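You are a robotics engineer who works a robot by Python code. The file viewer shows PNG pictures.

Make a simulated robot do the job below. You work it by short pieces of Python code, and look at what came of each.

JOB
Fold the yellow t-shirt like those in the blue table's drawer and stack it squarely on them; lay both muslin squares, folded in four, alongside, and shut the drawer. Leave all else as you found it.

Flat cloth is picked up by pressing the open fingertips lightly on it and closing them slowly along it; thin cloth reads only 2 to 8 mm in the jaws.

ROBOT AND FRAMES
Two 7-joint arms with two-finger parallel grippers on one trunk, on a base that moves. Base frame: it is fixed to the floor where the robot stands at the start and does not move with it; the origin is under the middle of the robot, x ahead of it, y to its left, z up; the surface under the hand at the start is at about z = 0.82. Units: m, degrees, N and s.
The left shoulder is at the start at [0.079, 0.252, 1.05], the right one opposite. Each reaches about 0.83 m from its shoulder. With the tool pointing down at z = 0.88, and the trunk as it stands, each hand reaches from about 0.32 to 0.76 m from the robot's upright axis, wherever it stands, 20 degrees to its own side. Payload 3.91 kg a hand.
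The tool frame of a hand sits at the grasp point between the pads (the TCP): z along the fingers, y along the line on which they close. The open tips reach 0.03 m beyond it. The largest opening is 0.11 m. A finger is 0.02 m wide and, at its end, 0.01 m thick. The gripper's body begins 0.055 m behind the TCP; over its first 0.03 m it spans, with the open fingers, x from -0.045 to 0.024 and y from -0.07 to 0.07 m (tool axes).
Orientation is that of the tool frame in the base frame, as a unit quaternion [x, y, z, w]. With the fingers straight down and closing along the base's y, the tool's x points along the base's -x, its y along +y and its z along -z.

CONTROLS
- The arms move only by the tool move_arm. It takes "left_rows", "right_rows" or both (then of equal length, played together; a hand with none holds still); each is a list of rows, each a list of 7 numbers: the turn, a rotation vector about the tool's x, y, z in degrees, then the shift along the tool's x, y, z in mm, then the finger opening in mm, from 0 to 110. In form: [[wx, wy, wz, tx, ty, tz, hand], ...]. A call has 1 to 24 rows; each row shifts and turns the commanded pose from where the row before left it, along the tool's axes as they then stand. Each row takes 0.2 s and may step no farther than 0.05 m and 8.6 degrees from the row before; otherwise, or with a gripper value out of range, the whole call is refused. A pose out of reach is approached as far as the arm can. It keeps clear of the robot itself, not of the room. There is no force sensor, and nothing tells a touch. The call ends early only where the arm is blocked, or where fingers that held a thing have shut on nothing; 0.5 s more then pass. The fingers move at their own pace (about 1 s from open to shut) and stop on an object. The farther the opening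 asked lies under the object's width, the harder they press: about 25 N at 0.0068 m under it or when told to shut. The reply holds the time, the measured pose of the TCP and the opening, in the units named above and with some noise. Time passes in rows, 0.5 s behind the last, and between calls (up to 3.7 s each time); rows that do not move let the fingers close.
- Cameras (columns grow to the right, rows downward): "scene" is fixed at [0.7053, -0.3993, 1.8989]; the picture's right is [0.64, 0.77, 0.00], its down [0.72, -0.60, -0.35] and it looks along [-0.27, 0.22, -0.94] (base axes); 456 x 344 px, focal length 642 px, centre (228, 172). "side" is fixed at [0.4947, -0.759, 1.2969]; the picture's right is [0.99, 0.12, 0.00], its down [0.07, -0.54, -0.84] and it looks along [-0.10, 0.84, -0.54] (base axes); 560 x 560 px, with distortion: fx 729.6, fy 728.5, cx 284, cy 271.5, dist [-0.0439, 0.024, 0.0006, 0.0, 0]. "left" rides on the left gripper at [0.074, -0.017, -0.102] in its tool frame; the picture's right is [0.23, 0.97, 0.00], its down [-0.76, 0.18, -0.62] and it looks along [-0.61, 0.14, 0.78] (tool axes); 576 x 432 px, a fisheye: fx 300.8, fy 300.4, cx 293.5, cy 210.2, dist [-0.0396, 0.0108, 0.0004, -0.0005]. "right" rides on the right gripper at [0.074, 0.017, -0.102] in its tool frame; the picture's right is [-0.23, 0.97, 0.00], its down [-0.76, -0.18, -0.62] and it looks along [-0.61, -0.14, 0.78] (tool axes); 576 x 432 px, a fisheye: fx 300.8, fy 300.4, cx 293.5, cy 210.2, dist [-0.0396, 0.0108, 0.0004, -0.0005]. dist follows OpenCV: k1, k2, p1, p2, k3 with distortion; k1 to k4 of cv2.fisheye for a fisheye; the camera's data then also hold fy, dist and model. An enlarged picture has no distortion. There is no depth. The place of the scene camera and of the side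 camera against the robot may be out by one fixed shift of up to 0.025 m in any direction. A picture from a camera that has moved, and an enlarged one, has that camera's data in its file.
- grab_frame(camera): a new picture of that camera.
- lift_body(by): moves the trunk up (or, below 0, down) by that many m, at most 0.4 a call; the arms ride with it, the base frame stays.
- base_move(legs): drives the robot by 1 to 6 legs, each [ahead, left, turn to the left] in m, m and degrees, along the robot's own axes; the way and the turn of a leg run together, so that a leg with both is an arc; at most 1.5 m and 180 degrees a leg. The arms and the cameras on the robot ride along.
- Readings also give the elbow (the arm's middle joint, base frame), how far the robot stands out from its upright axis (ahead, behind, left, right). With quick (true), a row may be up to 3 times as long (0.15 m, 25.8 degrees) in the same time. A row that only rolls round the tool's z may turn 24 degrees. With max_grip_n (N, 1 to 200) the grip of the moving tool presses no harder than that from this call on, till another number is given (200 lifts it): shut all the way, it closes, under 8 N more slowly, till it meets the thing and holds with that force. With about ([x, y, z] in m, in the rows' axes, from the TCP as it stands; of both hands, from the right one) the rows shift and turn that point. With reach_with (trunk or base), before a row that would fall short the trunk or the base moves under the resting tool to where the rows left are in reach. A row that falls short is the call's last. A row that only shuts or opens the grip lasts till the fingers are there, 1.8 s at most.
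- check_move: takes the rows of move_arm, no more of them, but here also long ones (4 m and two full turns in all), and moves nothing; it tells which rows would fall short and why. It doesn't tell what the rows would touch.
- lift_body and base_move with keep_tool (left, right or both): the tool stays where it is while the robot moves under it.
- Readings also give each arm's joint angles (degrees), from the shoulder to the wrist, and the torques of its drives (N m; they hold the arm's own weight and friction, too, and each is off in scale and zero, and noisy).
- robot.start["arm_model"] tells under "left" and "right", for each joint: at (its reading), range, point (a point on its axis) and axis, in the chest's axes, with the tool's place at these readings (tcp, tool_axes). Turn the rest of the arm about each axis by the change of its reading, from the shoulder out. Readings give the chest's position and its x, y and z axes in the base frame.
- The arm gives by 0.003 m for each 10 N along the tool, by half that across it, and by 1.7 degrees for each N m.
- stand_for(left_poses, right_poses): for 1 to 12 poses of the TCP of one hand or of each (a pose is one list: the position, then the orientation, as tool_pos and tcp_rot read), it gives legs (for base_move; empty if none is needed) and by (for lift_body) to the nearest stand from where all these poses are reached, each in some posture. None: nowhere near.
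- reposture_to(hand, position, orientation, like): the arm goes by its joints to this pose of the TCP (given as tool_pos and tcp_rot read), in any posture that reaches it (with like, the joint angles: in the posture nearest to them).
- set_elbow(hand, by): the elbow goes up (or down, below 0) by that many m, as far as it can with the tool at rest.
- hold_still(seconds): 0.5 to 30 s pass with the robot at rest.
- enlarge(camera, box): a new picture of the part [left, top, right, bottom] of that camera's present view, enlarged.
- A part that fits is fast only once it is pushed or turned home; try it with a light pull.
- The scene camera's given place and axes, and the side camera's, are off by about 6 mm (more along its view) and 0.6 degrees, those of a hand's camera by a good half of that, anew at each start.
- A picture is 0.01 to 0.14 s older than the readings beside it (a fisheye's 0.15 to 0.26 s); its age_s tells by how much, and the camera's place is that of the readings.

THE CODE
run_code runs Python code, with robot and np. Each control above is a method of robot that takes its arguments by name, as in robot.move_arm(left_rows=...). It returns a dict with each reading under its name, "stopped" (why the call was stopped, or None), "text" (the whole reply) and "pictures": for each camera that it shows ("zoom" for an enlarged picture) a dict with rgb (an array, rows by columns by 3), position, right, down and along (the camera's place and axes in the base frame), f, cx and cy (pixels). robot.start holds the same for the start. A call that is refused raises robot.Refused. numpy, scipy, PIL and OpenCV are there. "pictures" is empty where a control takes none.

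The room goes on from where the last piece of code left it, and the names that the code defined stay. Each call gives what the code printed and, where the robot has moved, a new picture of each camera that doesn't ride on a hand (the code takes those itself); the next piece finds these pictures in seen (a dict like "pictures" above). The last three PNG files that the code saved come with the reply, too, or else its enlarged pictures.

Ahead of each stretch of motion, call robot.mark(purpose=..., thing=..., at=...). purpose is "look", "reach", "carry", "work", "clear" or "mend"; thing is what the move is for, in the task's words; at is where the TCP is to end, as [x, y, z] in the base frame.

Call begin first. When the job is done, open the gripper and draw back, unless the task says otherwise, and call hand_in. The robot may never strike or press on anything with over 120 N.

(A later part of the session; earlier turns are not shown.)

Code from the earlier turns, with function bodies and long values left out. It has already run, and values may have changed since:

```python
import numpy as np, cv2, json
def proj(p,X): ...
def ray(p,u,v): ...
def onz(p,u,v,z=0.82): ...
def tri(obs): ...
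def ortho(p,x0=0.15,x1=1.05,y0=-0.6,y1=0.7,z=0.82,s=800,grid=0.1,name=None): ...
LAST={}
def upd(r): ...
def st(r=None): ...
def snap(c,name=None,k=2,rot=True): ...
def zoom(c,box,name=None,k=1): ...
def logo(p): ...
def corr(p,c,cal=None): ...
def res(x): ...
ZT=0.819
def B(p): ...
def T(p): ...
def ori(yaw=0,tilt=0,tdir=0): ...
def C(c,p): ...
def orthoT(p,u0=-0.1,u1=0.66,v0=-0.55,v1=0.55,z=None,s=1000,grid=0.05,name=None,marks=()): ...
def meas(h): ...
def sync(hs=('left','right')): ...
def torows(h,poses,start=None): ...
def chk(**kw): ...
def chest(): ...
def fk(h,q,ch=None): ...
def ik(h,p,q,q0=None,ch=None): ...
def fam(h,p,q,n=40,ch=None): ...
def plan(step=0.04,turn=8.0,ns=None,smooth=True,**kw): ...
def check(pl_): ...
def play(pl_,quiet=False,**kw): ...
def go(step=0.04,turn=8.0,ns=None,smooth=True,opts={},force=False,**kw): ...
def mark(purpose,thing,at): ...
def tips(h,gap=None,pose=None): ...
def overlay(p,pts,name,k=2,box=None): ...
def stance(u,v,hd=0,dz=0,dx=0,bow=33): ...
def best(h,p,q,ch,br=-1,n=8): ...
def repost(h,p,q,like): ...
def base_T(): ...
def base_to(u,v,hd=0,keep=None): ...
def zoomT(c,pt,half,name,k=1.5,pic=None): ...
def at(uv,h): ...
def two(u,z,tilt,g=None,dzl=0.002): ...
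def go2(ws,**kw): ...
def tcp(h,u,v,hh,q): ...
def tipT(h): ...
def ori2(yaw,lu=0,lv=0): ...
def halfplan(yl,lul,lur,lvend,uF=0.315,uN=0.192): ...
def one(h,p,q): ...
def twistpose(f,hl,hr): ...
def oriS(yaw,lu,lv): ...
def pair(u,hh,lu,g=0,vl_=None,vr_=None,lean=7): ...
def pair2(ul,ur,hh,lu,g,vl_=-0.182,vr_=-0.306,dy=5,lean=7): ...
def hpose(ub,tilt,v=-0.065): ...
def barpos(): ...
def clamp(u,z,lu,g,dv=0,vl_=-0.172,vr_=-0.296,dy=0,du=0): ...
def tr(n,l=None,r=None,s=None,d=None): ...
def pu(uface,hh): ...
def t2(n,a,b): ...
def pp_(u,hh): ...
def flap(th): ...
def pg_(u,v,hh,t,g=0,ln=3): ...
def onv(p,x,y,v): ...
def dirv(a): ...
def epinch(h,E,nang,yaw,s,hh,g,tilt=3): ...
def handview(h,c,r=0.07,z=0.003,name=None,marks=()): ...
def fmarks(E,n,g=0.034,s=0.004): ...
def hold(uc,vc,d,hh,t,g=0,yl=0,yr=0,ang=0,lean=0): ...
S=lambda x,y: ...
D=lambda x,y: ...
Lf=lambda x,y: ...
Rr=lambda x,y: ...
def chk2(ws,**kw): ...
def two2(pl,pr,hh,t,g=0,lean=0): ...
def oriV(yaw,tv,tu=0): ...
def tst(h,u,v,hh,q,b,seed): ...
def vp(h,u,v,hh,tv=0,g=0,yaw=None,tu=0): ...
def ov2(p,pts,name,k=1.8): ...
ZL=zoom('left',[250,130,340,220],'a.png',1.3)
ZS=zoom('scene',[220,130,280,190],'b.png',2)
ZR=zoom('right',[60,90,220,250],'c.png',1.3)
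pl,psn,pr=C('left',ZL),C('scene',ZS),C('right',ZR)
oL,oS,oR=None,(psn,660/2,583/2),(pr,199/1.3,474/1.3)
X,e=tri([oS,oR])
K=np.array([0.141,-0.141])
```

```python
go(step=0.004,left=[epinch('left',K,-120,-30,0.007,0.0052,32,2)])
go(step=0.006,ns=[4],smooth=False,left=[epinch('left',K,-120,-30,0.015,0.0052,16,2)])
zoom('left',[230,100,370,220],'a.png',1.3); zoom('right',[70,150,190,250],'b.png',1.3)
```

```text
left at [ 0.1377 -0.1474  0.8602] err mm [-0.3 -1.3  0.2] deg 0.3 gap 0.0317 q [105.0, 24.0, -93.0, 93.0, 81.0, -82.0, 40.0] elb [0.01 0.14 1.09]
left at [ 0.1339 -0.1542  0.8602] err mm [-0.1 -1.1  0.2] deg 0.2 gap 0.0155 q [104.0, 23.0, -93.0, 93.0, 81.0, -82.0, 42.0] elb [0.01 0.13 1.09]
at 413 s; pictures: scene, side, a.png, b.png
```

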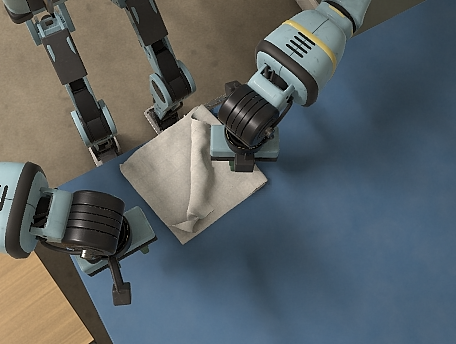

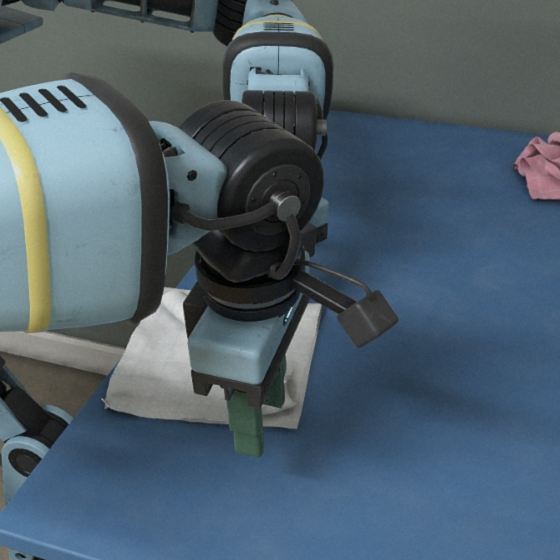

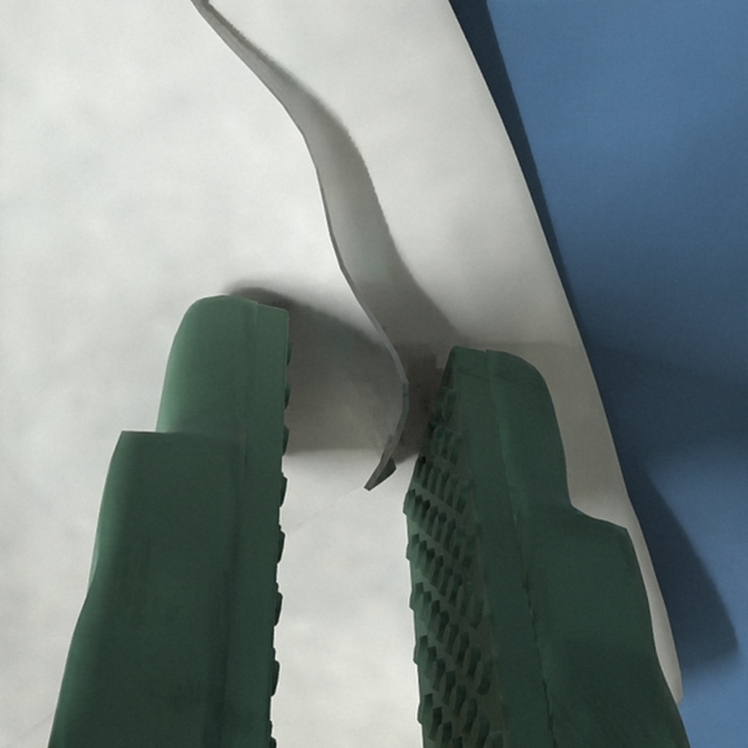

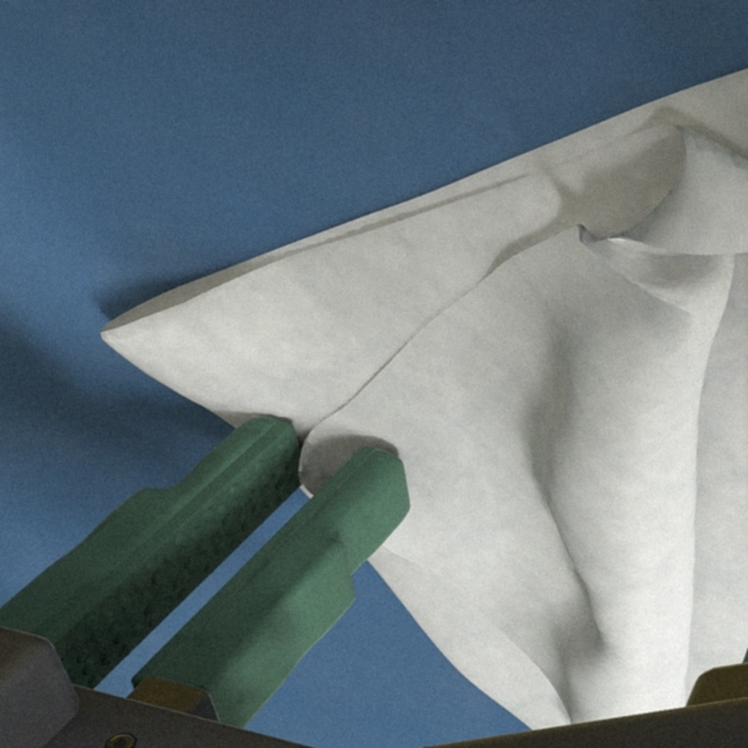

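```python
go(step=0.006,ns=[3,1],smooth=False,left=[epinch('left',K,-120,-30,0.016,0.0048,0,1),(None,None,0)])
def fl(u,v,hh,t,g=0,yaw=-30):
    q=ori(yaw,t,60); return (tcp('left',u,v,hh,q),q,g)
go(step=0.018,left=[fl(0.122,-0.172,0.05,6)])
zoom('left',[170,60,410,240],'a.png',1.3); zoom('right',[60,90,260,270],'b.png',1.3); zoom('scene',[110,90,300,250],'c.png',1.6)
```

```text
left at [ 0.1332 -0.1553  0.8592] err mm [-0.1 -0.9 -0.4] deg 0.2 gap 0.0018 q [105.0, 22.0, -94.0, 93.0, 80.0, -82.0, 42.0] elb [0.01 0.13 1.09]
left at [ 0.1199 -0.1758  0.904 ] err mm [-0.5 -1.1 -0.6] deg 0.2 gap 0.0018 q [110.0, 18.0, -94.0, 96.0, 81.0, -90.0, 50.0] elb [0.03 0.1  1.12]
at 415 s; pictures: scene, side, a.png, b.png, c.png
```

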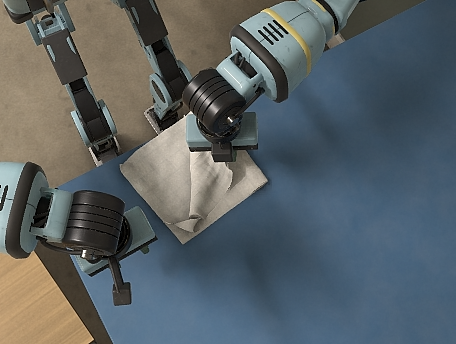

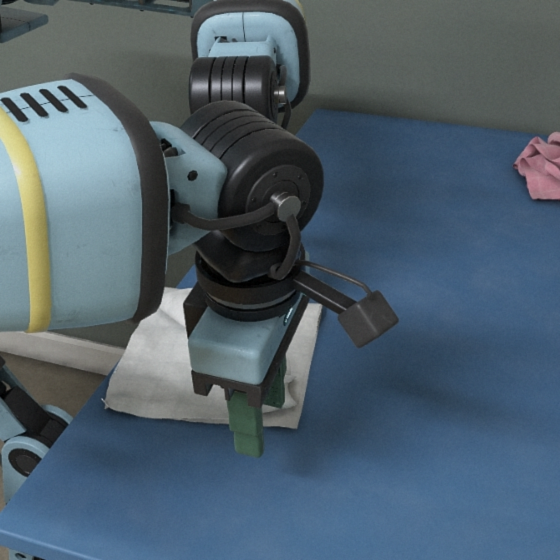

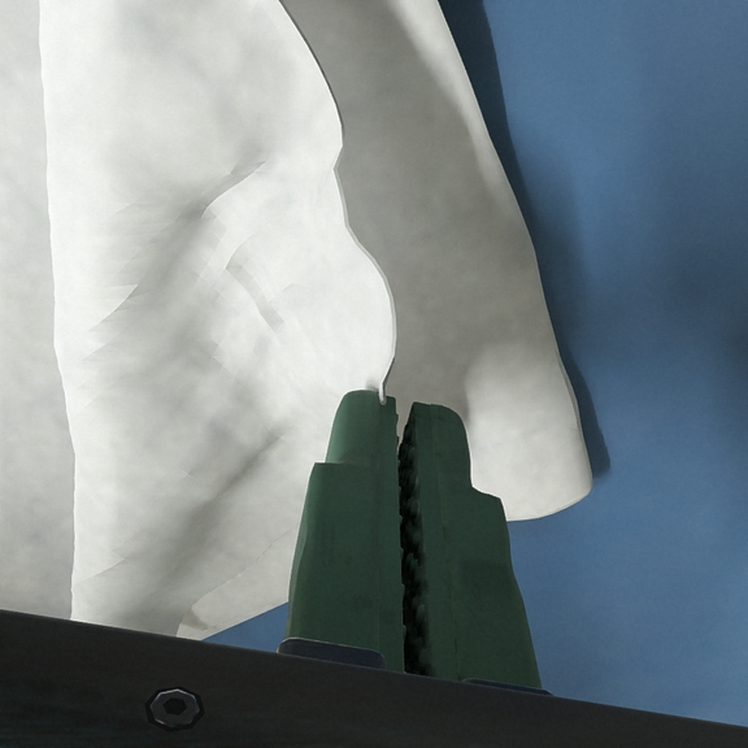

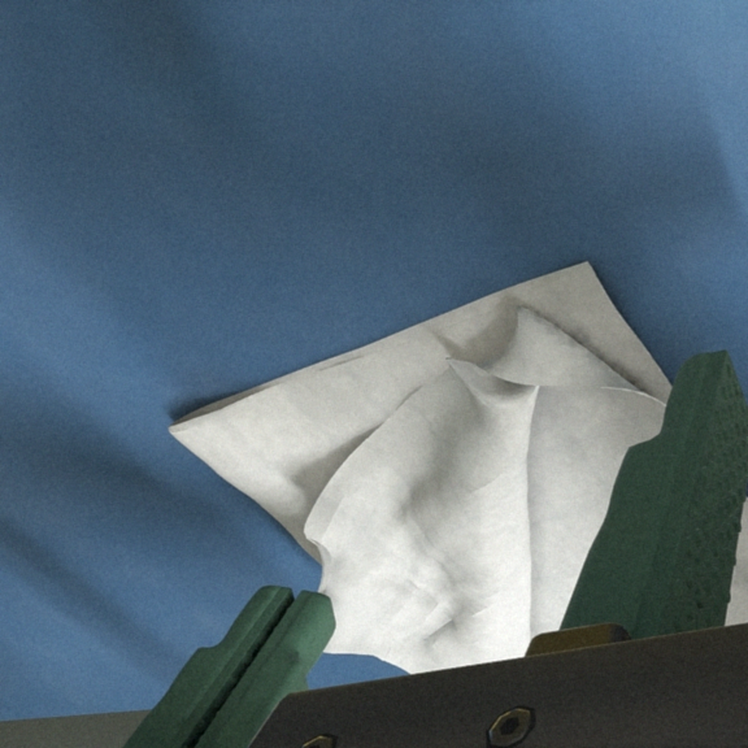

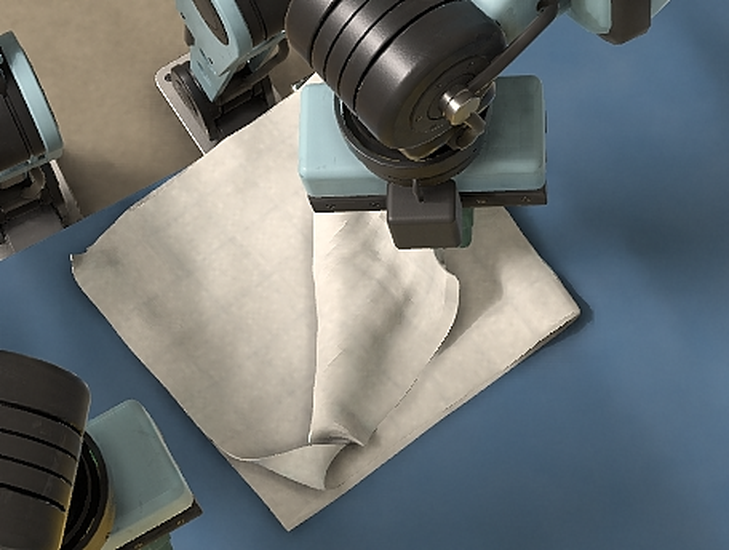

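```python
mark('work','white muslin square: lay the corner over',fl(0.03,-0.333,0.012,22)[0])
go(step=0.025,left=[fl(0.10,-0.21,0.085,10),fl(0.075,-0.255,0.092,15),fl(0.048,-0.30,0.062,20,0,-25),fl(0.035,-0.322,0.03,22,0,-20)])
zoom('left',[170,60,410,240],'a.png',1.3); zoom('right',[60,90,320,270],'b.png',1.3); orthoT(C('scene',snap('scene')),-0.05,0.3,-0.45,0.05,s=1800,name='c.png');
```

```text
left at [ 0.029  -0.3336  0.8826] err mm [-0.3 -1.9 -0. ] deg 0.1 gap 0.0018 q [109.0, -16.0, -101.0, 81.0, 77.0, -101.0, 78.0] elb [ 0.01 -0.09  1.11]
at 418 s; pictures: scene, side, a.png, b.png, c.png
```

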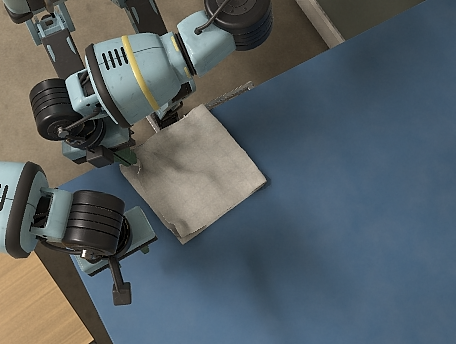

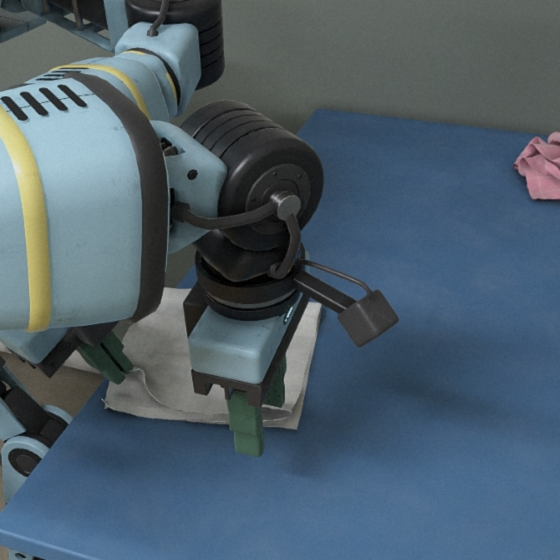

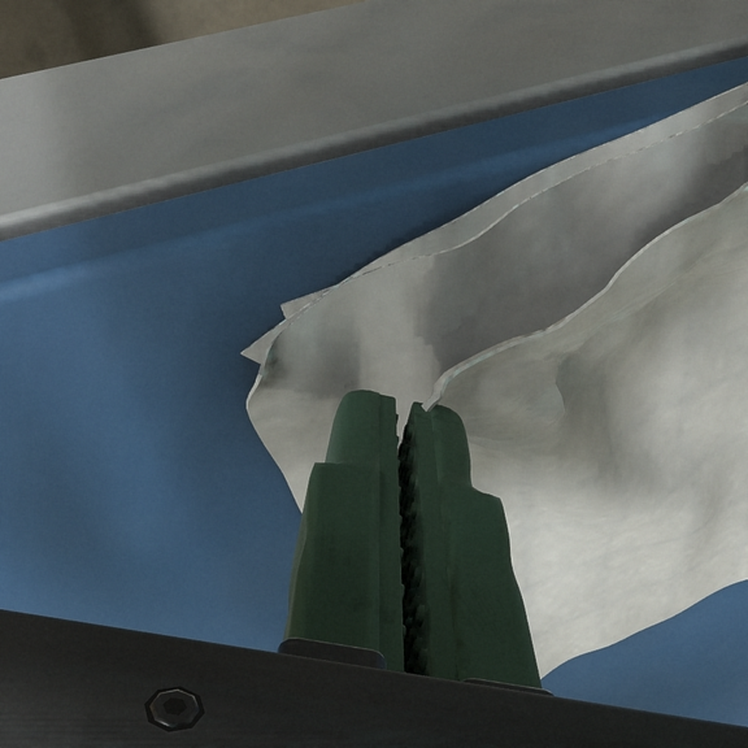

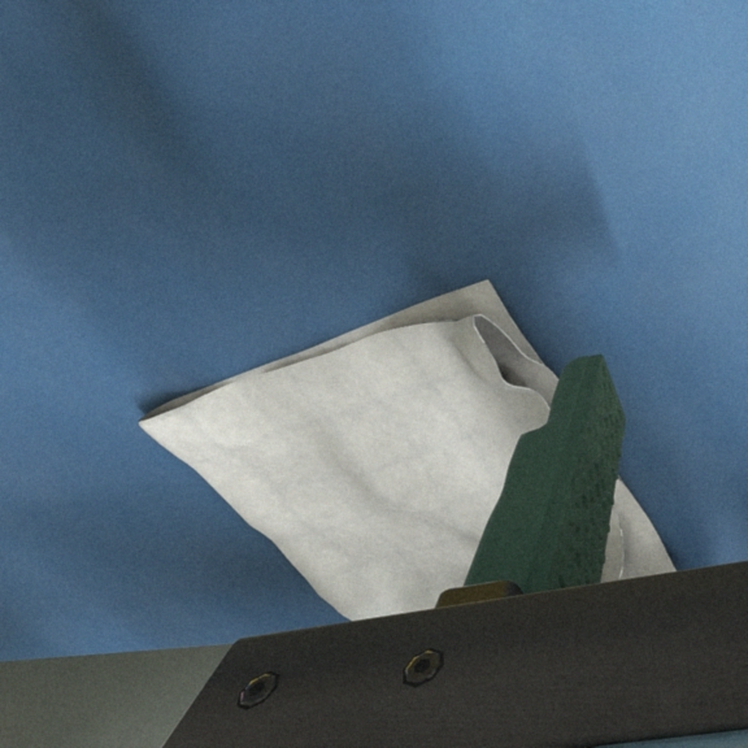

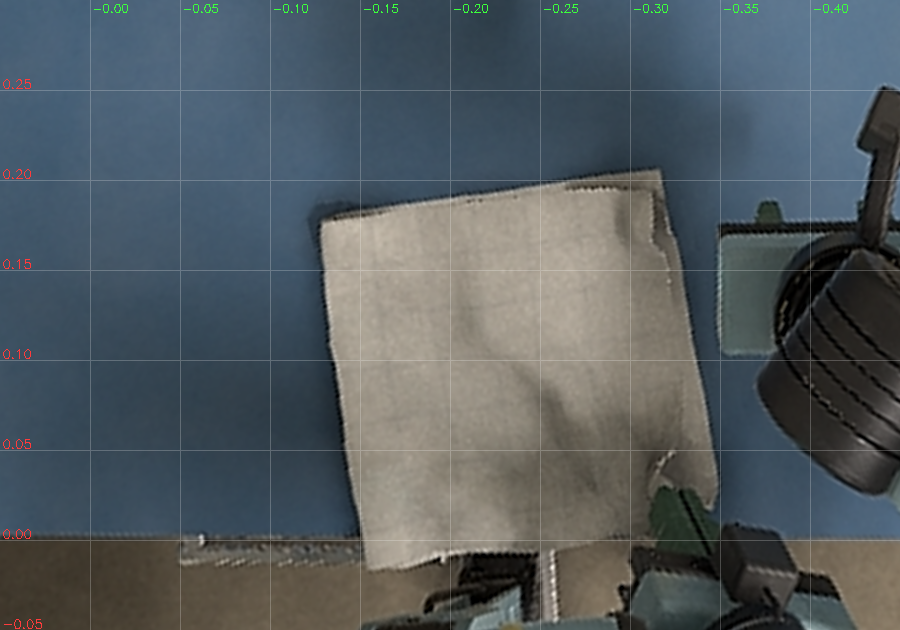

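```python
go(step=0.011,left=[fl(0.031,-0.331,0.013,24,0,-20)])
mark('clear','white muslin square',fl(0.03,-0.35,0.05,10)[0])
go(step=[0.01,0.01,0.02],ns=[2,2,2],left=[fl(0.031,-0.331,0.015,24,17,-20),fl(0.025,-0.349,0.016,20,17,-20),fl(0.04,-0.335,0.055,8,30,-30)])
zoom('left',[170,60,410,240],'a.png',1.3); orthoT(C('scene',snap('scene')),-0.05,0.3,-0.45,0.05,s=1800,name='c.png');
```

```text
left at [ 0.0244 -0.3431  0.8654] err mm [-0.5 -1.5  0.2] deg 0.3 gap 0.0018 q [95.0, -18.0, -92.0, 77.0, 60.0, -112.0, 73.0] elb [-0.01 -0.1   1.05]
NOT RUN: left hand would fall short: row 3, 4 (row 3: the arm would meet the robot's body; short by 0.009 m and 2.0 degrees; another posture of the arm reaches the last pose; with reach_with the robot looks for a place from which the rows are in reach)
at 419 s; pictures: scene, side, a.png, c.png
```

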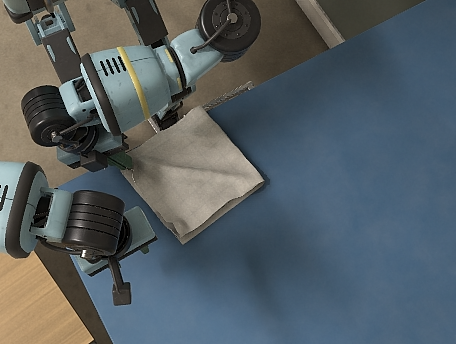

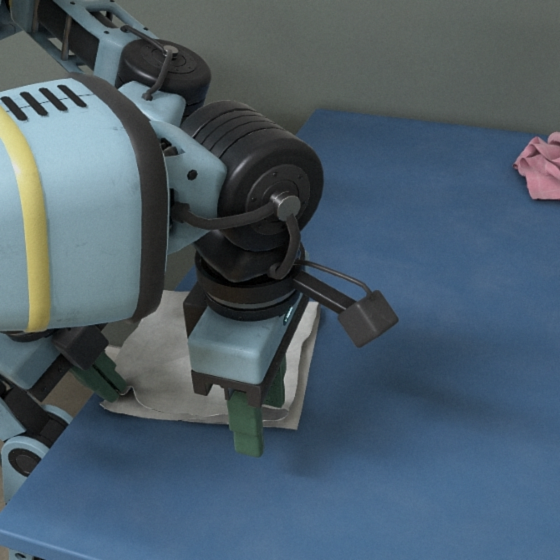

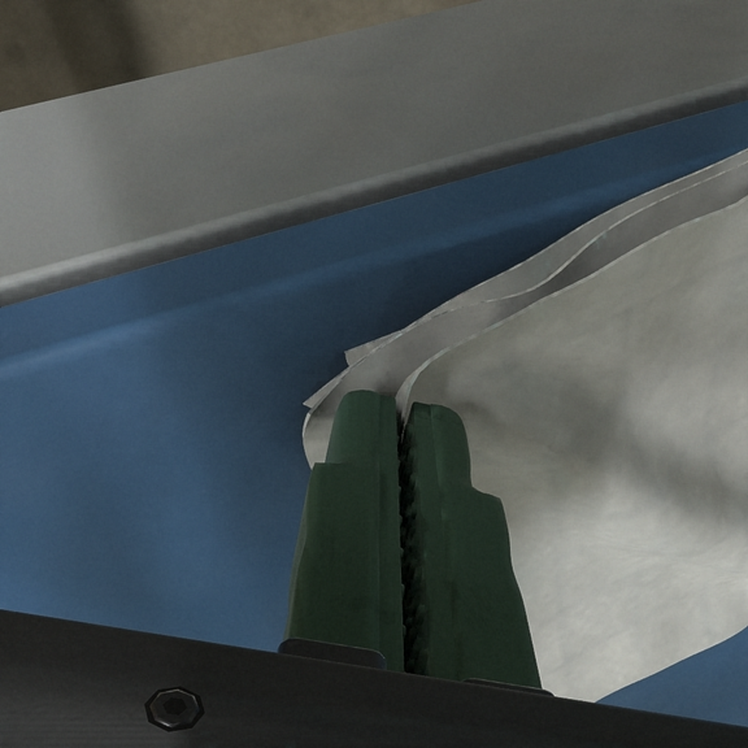

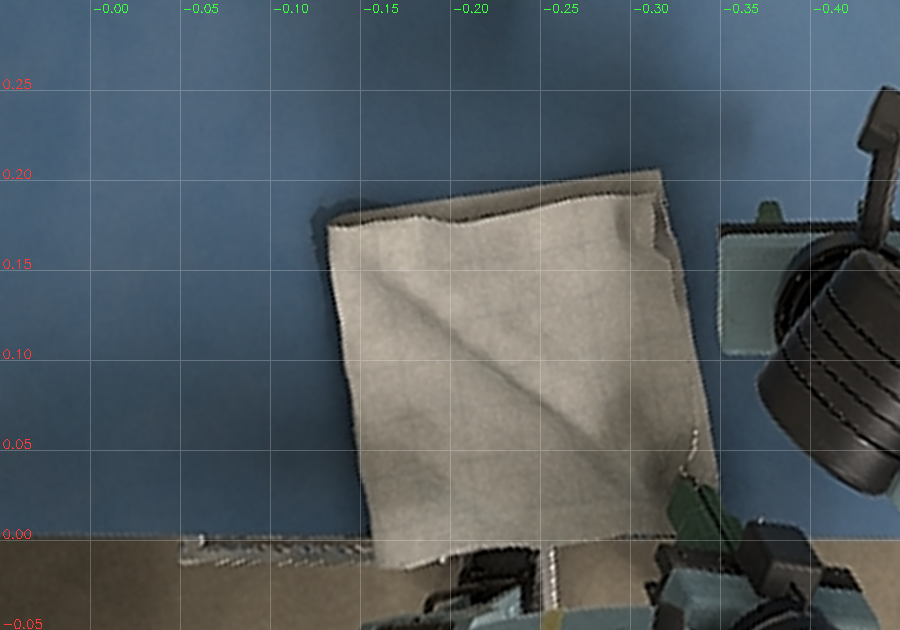

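```python
go(step=[0.01,0.01,0.02],ns=[2,2,2],left=[fl(0.032,-0.330,0.015,22,17,-20),fl(0.028,-0.343,0.016,12,17,-20),fl(0.05,-0.30,0.055,3,34,-35)])
zoom('left',[170,60,410,240],'a.png',1.3); orthoT(C('scene',snap('scene')),-0.05,0.3,-0.45,0.05,s=1800,name='c.png');
print(base_T())
```

```text
left at [ 0.049  -0.3028  0.9093] err mm [-0.2 -1.4 -0.5] deg 0.2 gap 0.0338 q [102.0, -1.0, -86.0, 92.0, 76.0, -97.0, 57.0] elb [ 0.02 -0.    1.08]
[-0.36235428 -0.22177239  0.        ]
at 421 s; pictures: scene, side, a.png, c.png
```

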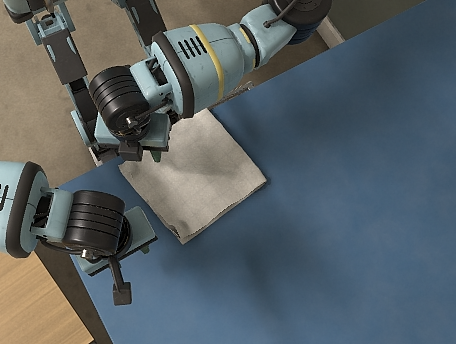

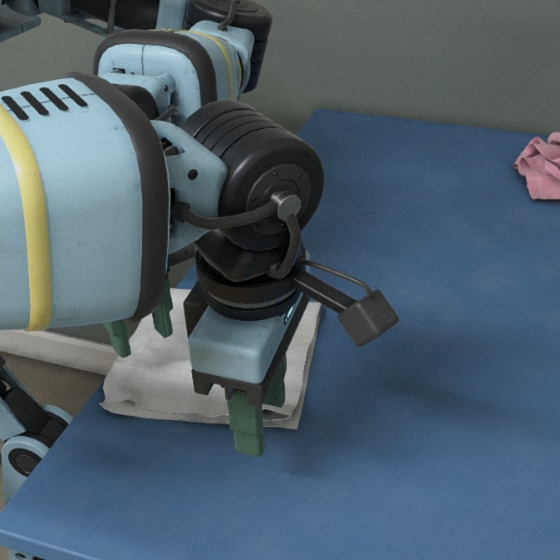

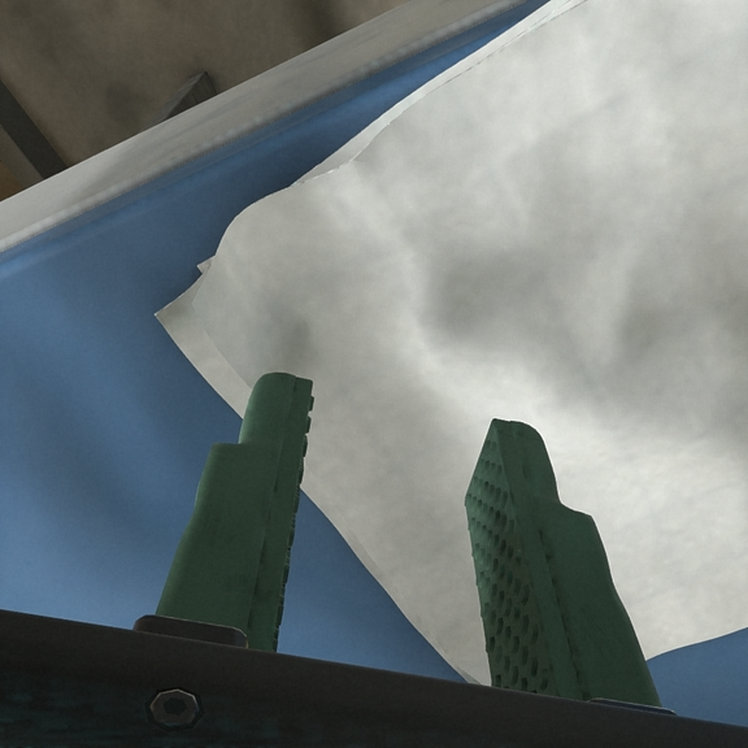

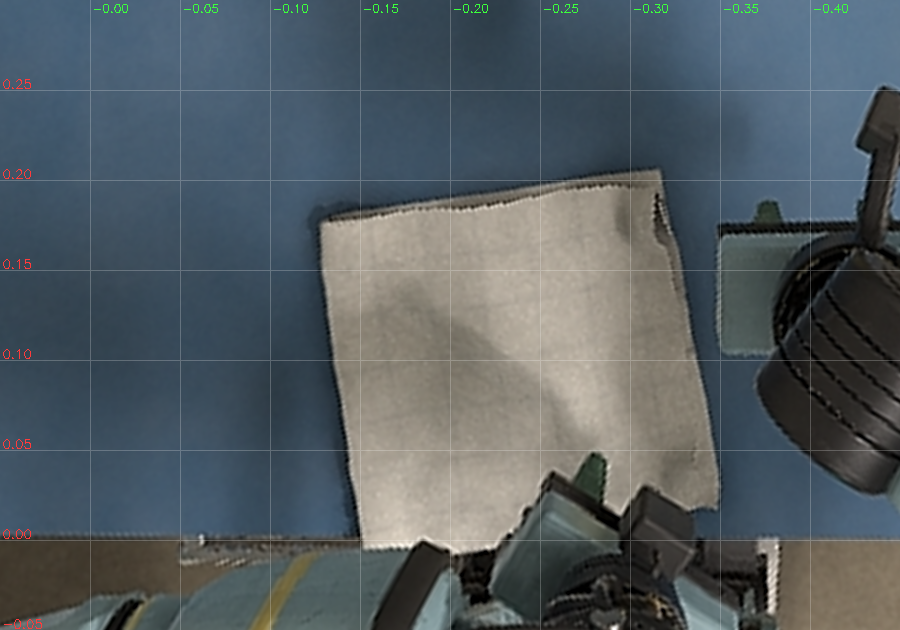

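```python
def pp(h,u,v,hh,yaw,g,tilt=0,tdir=0):
    q=ori(yaw,tilt,tdir); return (tcp(h,u,v,hh,q),q,g)
mark('reach','white muslin square',pp('right',0.115,-0.298,0.002,98,100)[0])
ok=go(step=[0.035,0.03,0.012],turn=12 if False else 8.0,left=[pp('left',0.08,-0.17,0.11,-55,40,8),pp('left',0.13,-0.06,0.16,-75,40,18),pp('left',0.14,-0.04,0.17,-80,40,20)],
   right=[pp('right',0.16,-0.36,0.07,140,70),pp('right',0.116,-0.299,0.028,98,100),pp('right',0.115,-0.298,0.0018,98,100)])
if ok:
    mark('carry','white muslin square: aside, to make room',pp('right',0.126,-0.44,0.002,90,100)[0])
    go(step=0.025,right=[pp('right',0.119,-0.32,0.0018,96.5,100),pp('right',0.126,-0.42,0.0018,90.5,100),pp('right',0.126,-0.44,0.0018,89.8,100)],ns=[2,4,2])
    mark('clear','white muslin square',pp('right',0.126,-0.42,0.08,90,60)[0])
    go(step=[0.015,0.035],right=[pp('right',0.126,-0.44,0.025,90,100),pp('right',0.14,-0.40,0.12,90,40,10)])
orthoT(C('scene',snap('scene')),-0.05,0.3,-0.55,-0.05,s=1800,name='c.png'); snap('left','a.png',1.6)
```

```text
left at [ 0.1297 -0.0415  1.023 ] err mm [-0.  -1.5  0. ] deg 0.3 gap 0.04 q [114.0, 45.0, -80.0, 119.0, 75.0, -93.0, -7.0] elb [-0.04  0.24  1.16]
right at [ 0.1149 -0.2995  0.8553] err mm [-0.1 -1.5  1.8] deg 0.2 gap 0.0997 q [112.0, 23.0, -105.0, 98.0, 85.0, -74.0, -22.0] elb [ 0.01 -0.58  1.13]
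right at [ 0.1263 -0.4398  0.8552] err mm [0.3 0.2 1.7] deg 0.2 gap 0.0997 q [114.0, 44.0, -107.0, 104.0, 84.0, -73.0, -28.0] elb [-0.04 -0.68  1.14]
right at [ 0.1348 -0.401   0.9709] err mm [ 0.  -1.  -0.3] deg 0.2 gap 0.04 q [125.0, 42.0, -101.0, 112.0, 85.0, -79.0, -20.0] elb [-0.04 -0.67  1.19]
at 428 s; pictures: scene, side, c.png, a.png
```

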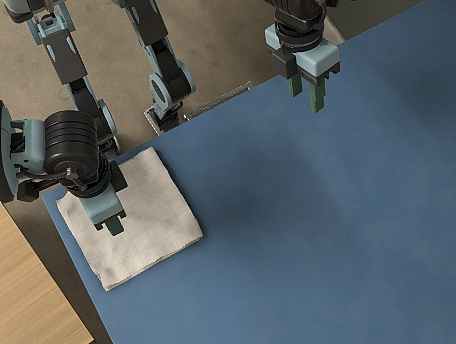

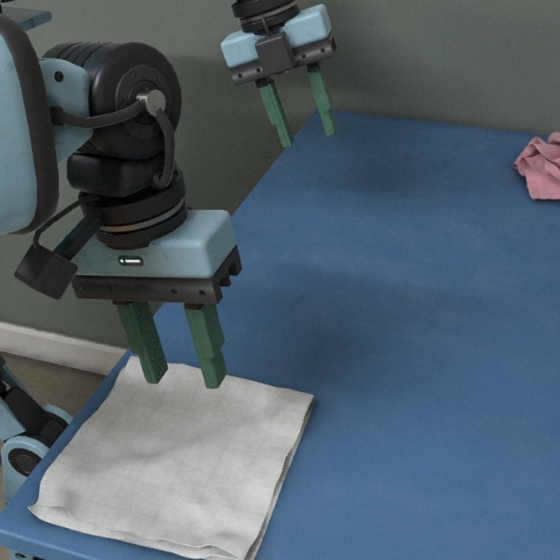

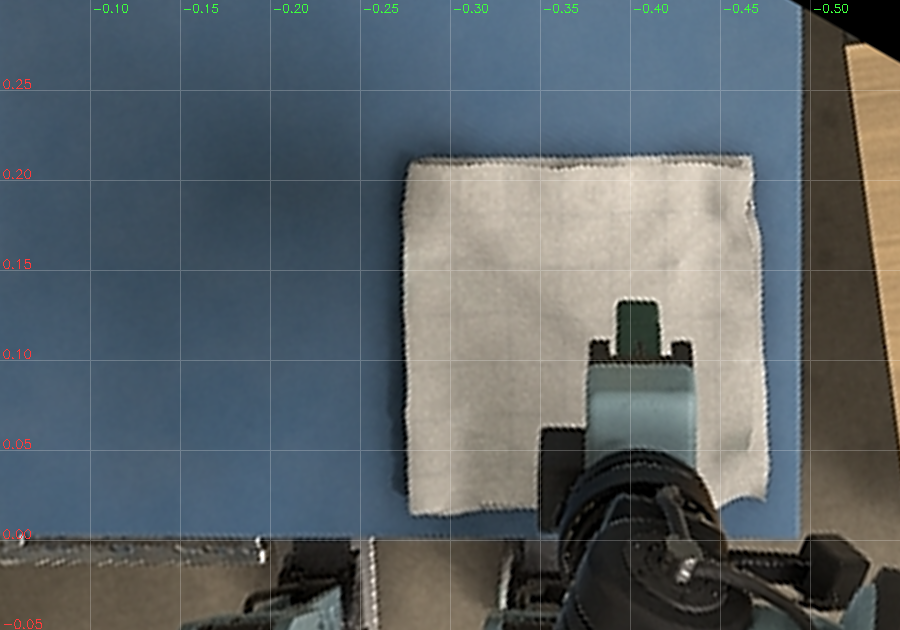

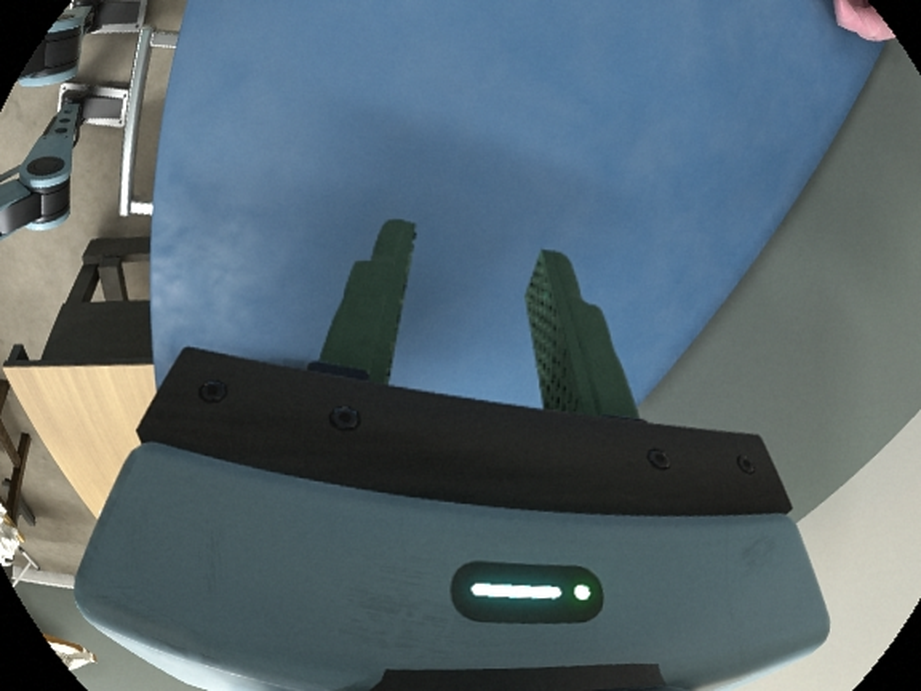

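```python
snap('right','a.png',1.6); zoom('side',[480,115,560,215],'b.png',1.4); st()
for b in((-0.245,0.0,0),(-0.245,-0.03,8),(-0.235,0.02,0)):
    for nm,(u,v,hh,yaw,t) in dict(look=(0.40,0.27,0.16,-60,15),near=(0.40,0.27,0.0,-60,0),far=(0.5,0.36,0.0,-60,20)).items():
        print(b,nm,tst('left',u,v,hh,ori(yaw,t,20),b,LAST['left_joint angles']))
```

```text
t 428.2 stopped None base [-0.0998, -0.0788, -10.2] chest [-0.0571, -0.0862, 1.1633] trunk [-0.416, 0.098]
  left [0.4164, 0.0115, 1.0226] [0.697, 0.697, 0.097, 0.141] gap 0.04 q [114.1, 44.9, -80.3, 119.3, 74.9, -92.6, -6.8] elbow [0.2971, 0.3231, 1.156]
  right [0.3579, -0.3432, 0.9709] [-0.638, 0.765, -0.067, 0.057] gap 0.04 q [124.6, 41.9, -101.2, 111.7, 85.3, -79.3, -19.7] elbow [0.1401, -0.5821, 1.1931]
(-0.245, 0.0, 0) look (np.float64(0.0), [115, 37, -81, 78, 75, -91, -20], [0.1, 0.43, 1.15])
(-0.245, 0.0, 0) near (np.float64(0.0), [102, 27, -82, 54, 79, -84, -34], [0.11, 0.38, 1.08])
(-0.245, 0.0, 0) far (np.float64(0.0), [103, 22, -83, 30, 72, -63, -49], [0.13, 0.35, 1.08])
(-0.245, -0.03, 8) look (np.float64(0.0), [116, 25, -82, 65, 75, -88, -29], [0.07, 0.38, 1.16])
(-0.245, -0.03, 8) near (np.float64(0.0), [104, 10, -81, 30, 78, -83, -48], [0.1, 0.3, 1.09])
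(-0.245, -0.03, 8) far (np.float64(21.4), [103, 6, -78, 11, 70, -56, -61], [0.1, 0.28, 1.09])
(-0.235, 0.02, 0) look (np.float64(0.0), [115, 36, -81, 81, 75, -92, -16], [0.11, 0.44, 1.15])
(-0.235, 0.02, 0) near (np.float64(0.0), [101, 28, -82, 59, 79, -84, -29], [0.12, 0.4, 1.08])
(-0.235, 0.02, 0) far (np.float64(0.0), [102, 25, -85, 40, 70, -65, -41], [0.13, 0.39, 1.08])
at 428 s; pictures: a.png, b.png
```

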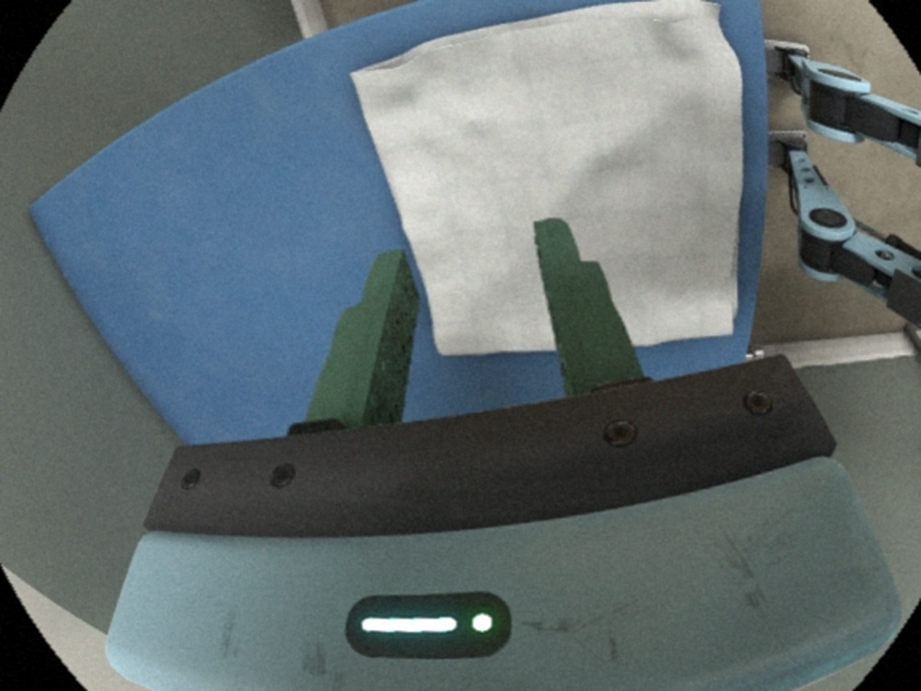

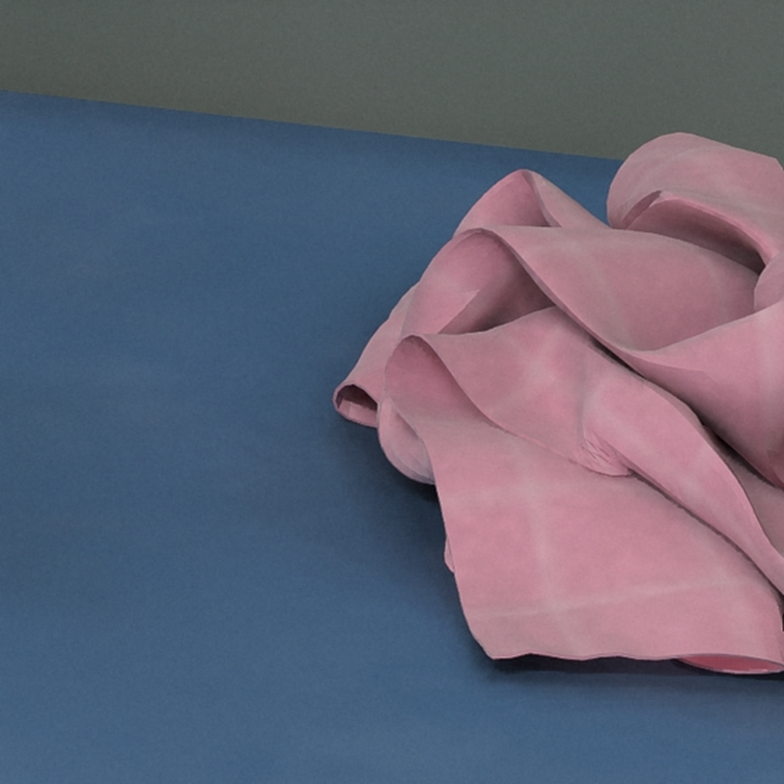

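```python
ZD=zoom('side',[480,115,560,215]); pd_=C('side',ZD)
for z in(0.002,0.01): print(T(onz(pd_,490/1.4,657/1.4,ZT+z)).round(3))
mark('reach','pink muslin square',pp('left',0.39,0.23,0.15,-60,40,12,20)[0])
b=base_T()
ok=go(step=0.04,left=[pp('left',0.39-0.117,0.23-0.20,0.15,-60,40,12,20)],right=[pp('right',0.10,-0.36,0.14,90,40,10)])
if ok:
    base_to(-0.245,-0.022,0)
    PL=snap('left','a.png',1.6); st()
```

```text
[0.403 0.23  0.821]
[0.402 0.213 0.829]
left at [0.2667 0.0272 1.004 ] err mm [-0.4 -0.7 -0.1] deg 0.3 gap 0.04 q [114.0, 36.0, -82.0, 79.0, 77.0, -92.0, -17.0] elb [-0.01  0.2   1.15]
right at [ 0.0949 -0.3613  0.9916] err mm [ 0.1 -1.3  0.4] deg 0.2 gap 0.04 q [127.0, 38.0, -99.0, 118.0, 87.0, -82.0, -10.0] elb [-0.03 -0.66  1.2 ]
base [-0.241 -0.014  0.1  ] None t 432.2 [array([0.386, 0.234, 1.004]), array([ 0.216, -0.155,  0.991])]
t 432.2 stopped None base [0.057, 0.1042, -10.1] chest [0.0983, 0.0939, 1.1618] trunk [-0.415, 0.099]
  left [0.7171, 0.2376, 1.0037] [0.57, 0.815, 0.075, 0.074] gap 0.04 q [114.4, 35.9, -82.2, 79.5, 77.1, -91.6, -17.2] elbow [0.4719, 0.457, 1.1531]
  right [0.4813, -0.1154, 0.9912] [-0.64, 0.763, -0.066, 0.057] gap 0.04 q [126.8, 38.2, -98.8, 118.3, 87.4, -82.4, -9.8] elbow [0.3112, -0.3849, 1.2048]
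at 432 s; pictures: scene, side, a.png
```

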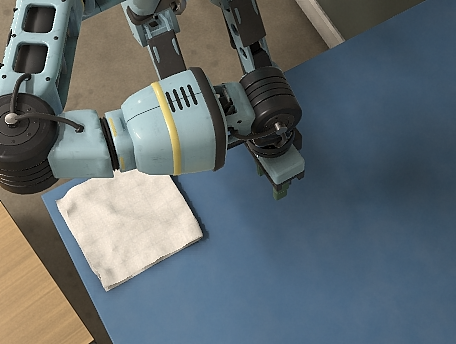

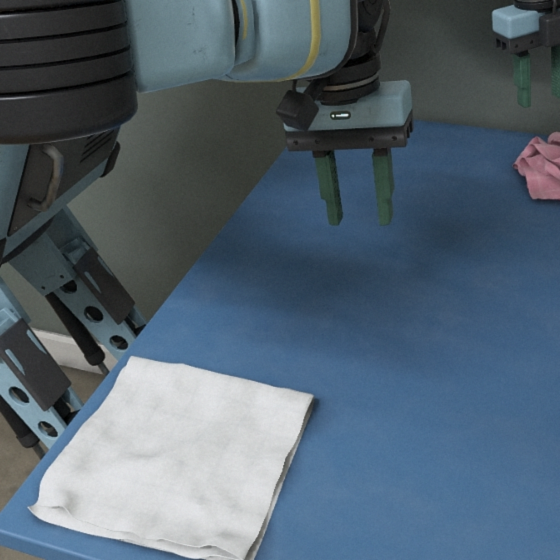

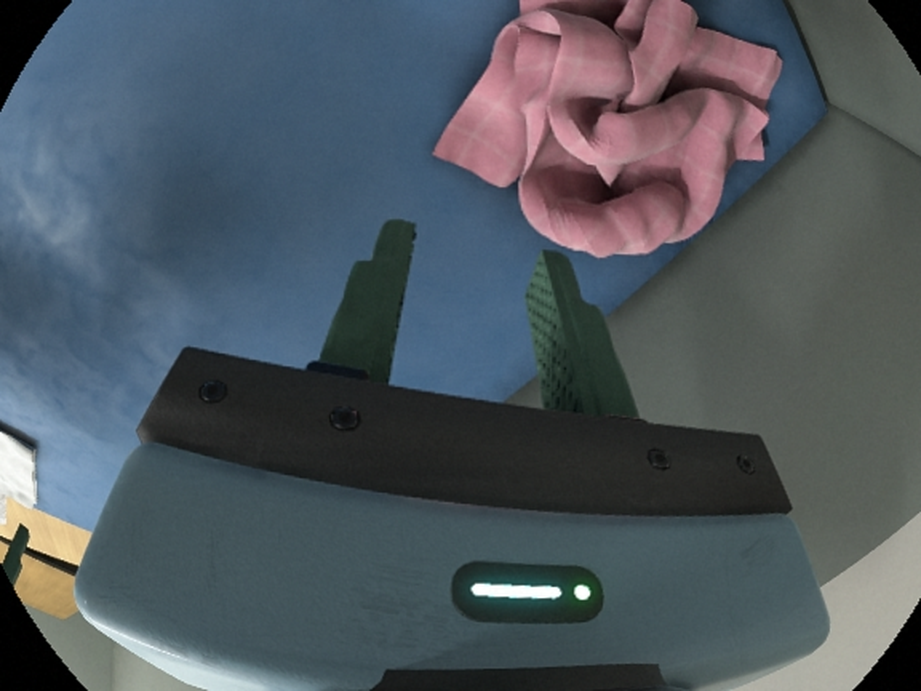

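```python
ZL=zoom('left',[255,0,500,175],'a.png',1.8); pl=C('left',ZL)
orthoT(pl,0.35,0.63,0.17,0.52,z=ZT+0.015,s=2800,grid=0.02,name='b.png');
```

```text
at 432 s; pictures: a.png, b.png
```

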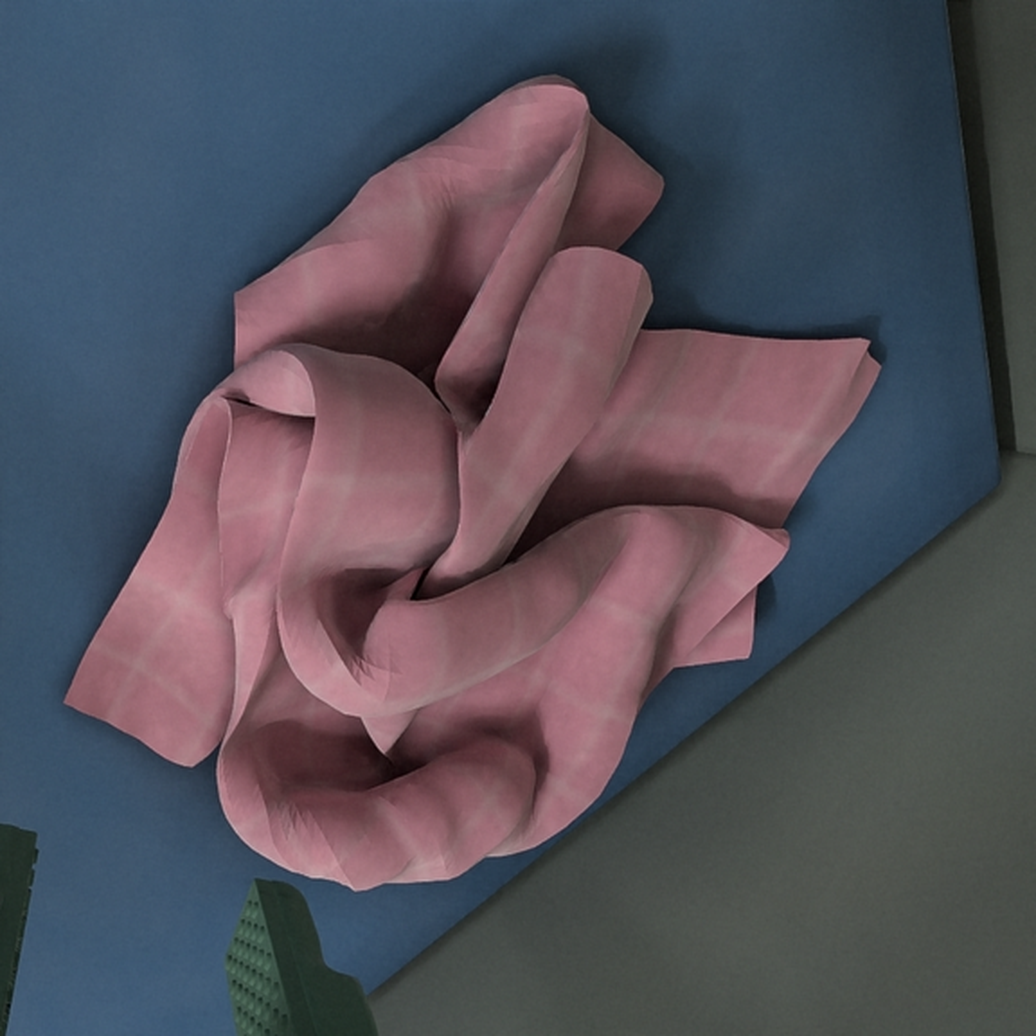

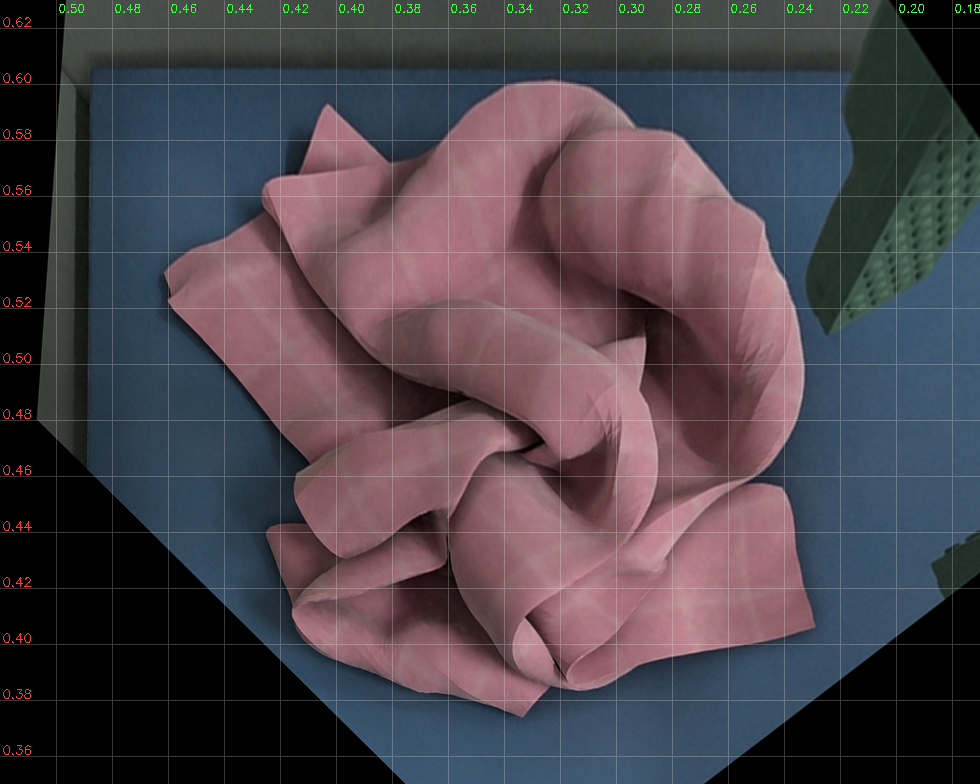

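```python
X,e=tri([(pl,65/1.8,702/1.8),(pd_,490/1.4,657/1.4)]); print(T(X).round(4),e)
KA=np.array([0.405,0.228])
mark('reach','pink muslin square: corner',epinch('left',KA,56,-34,0.006,0,40,0)[0])
go(step=0.03,left=[epinch('left',KA,56,-34,0.002,0.06,40,3),epinch('left',KA,56,-34,0.004,0.022,40,0.5)])
handview('left',KA+0.01,r=0.06,z=0.008,name='a.png',marks=fmarks(KA,56,0.04,0.006)); ZL2=zoom('left',[200,70,400,240],'b.png',1.3)
```

```text
[0.406  0.2273 0.8234] [0.0035780305619380766, 0.0035780305619381087]
left at [0.4068 0.2303 0.8763] err mm [-0.2 -0.8 -0.5] deg 0.2 gap 0.04 q [103.0, 26.0, -83.0, 56.0, 79.0, -86.0, -4.0] elb [0.12 0.36 1.09]
at 434 s; pictures: scene, side, a.png, b.png
```

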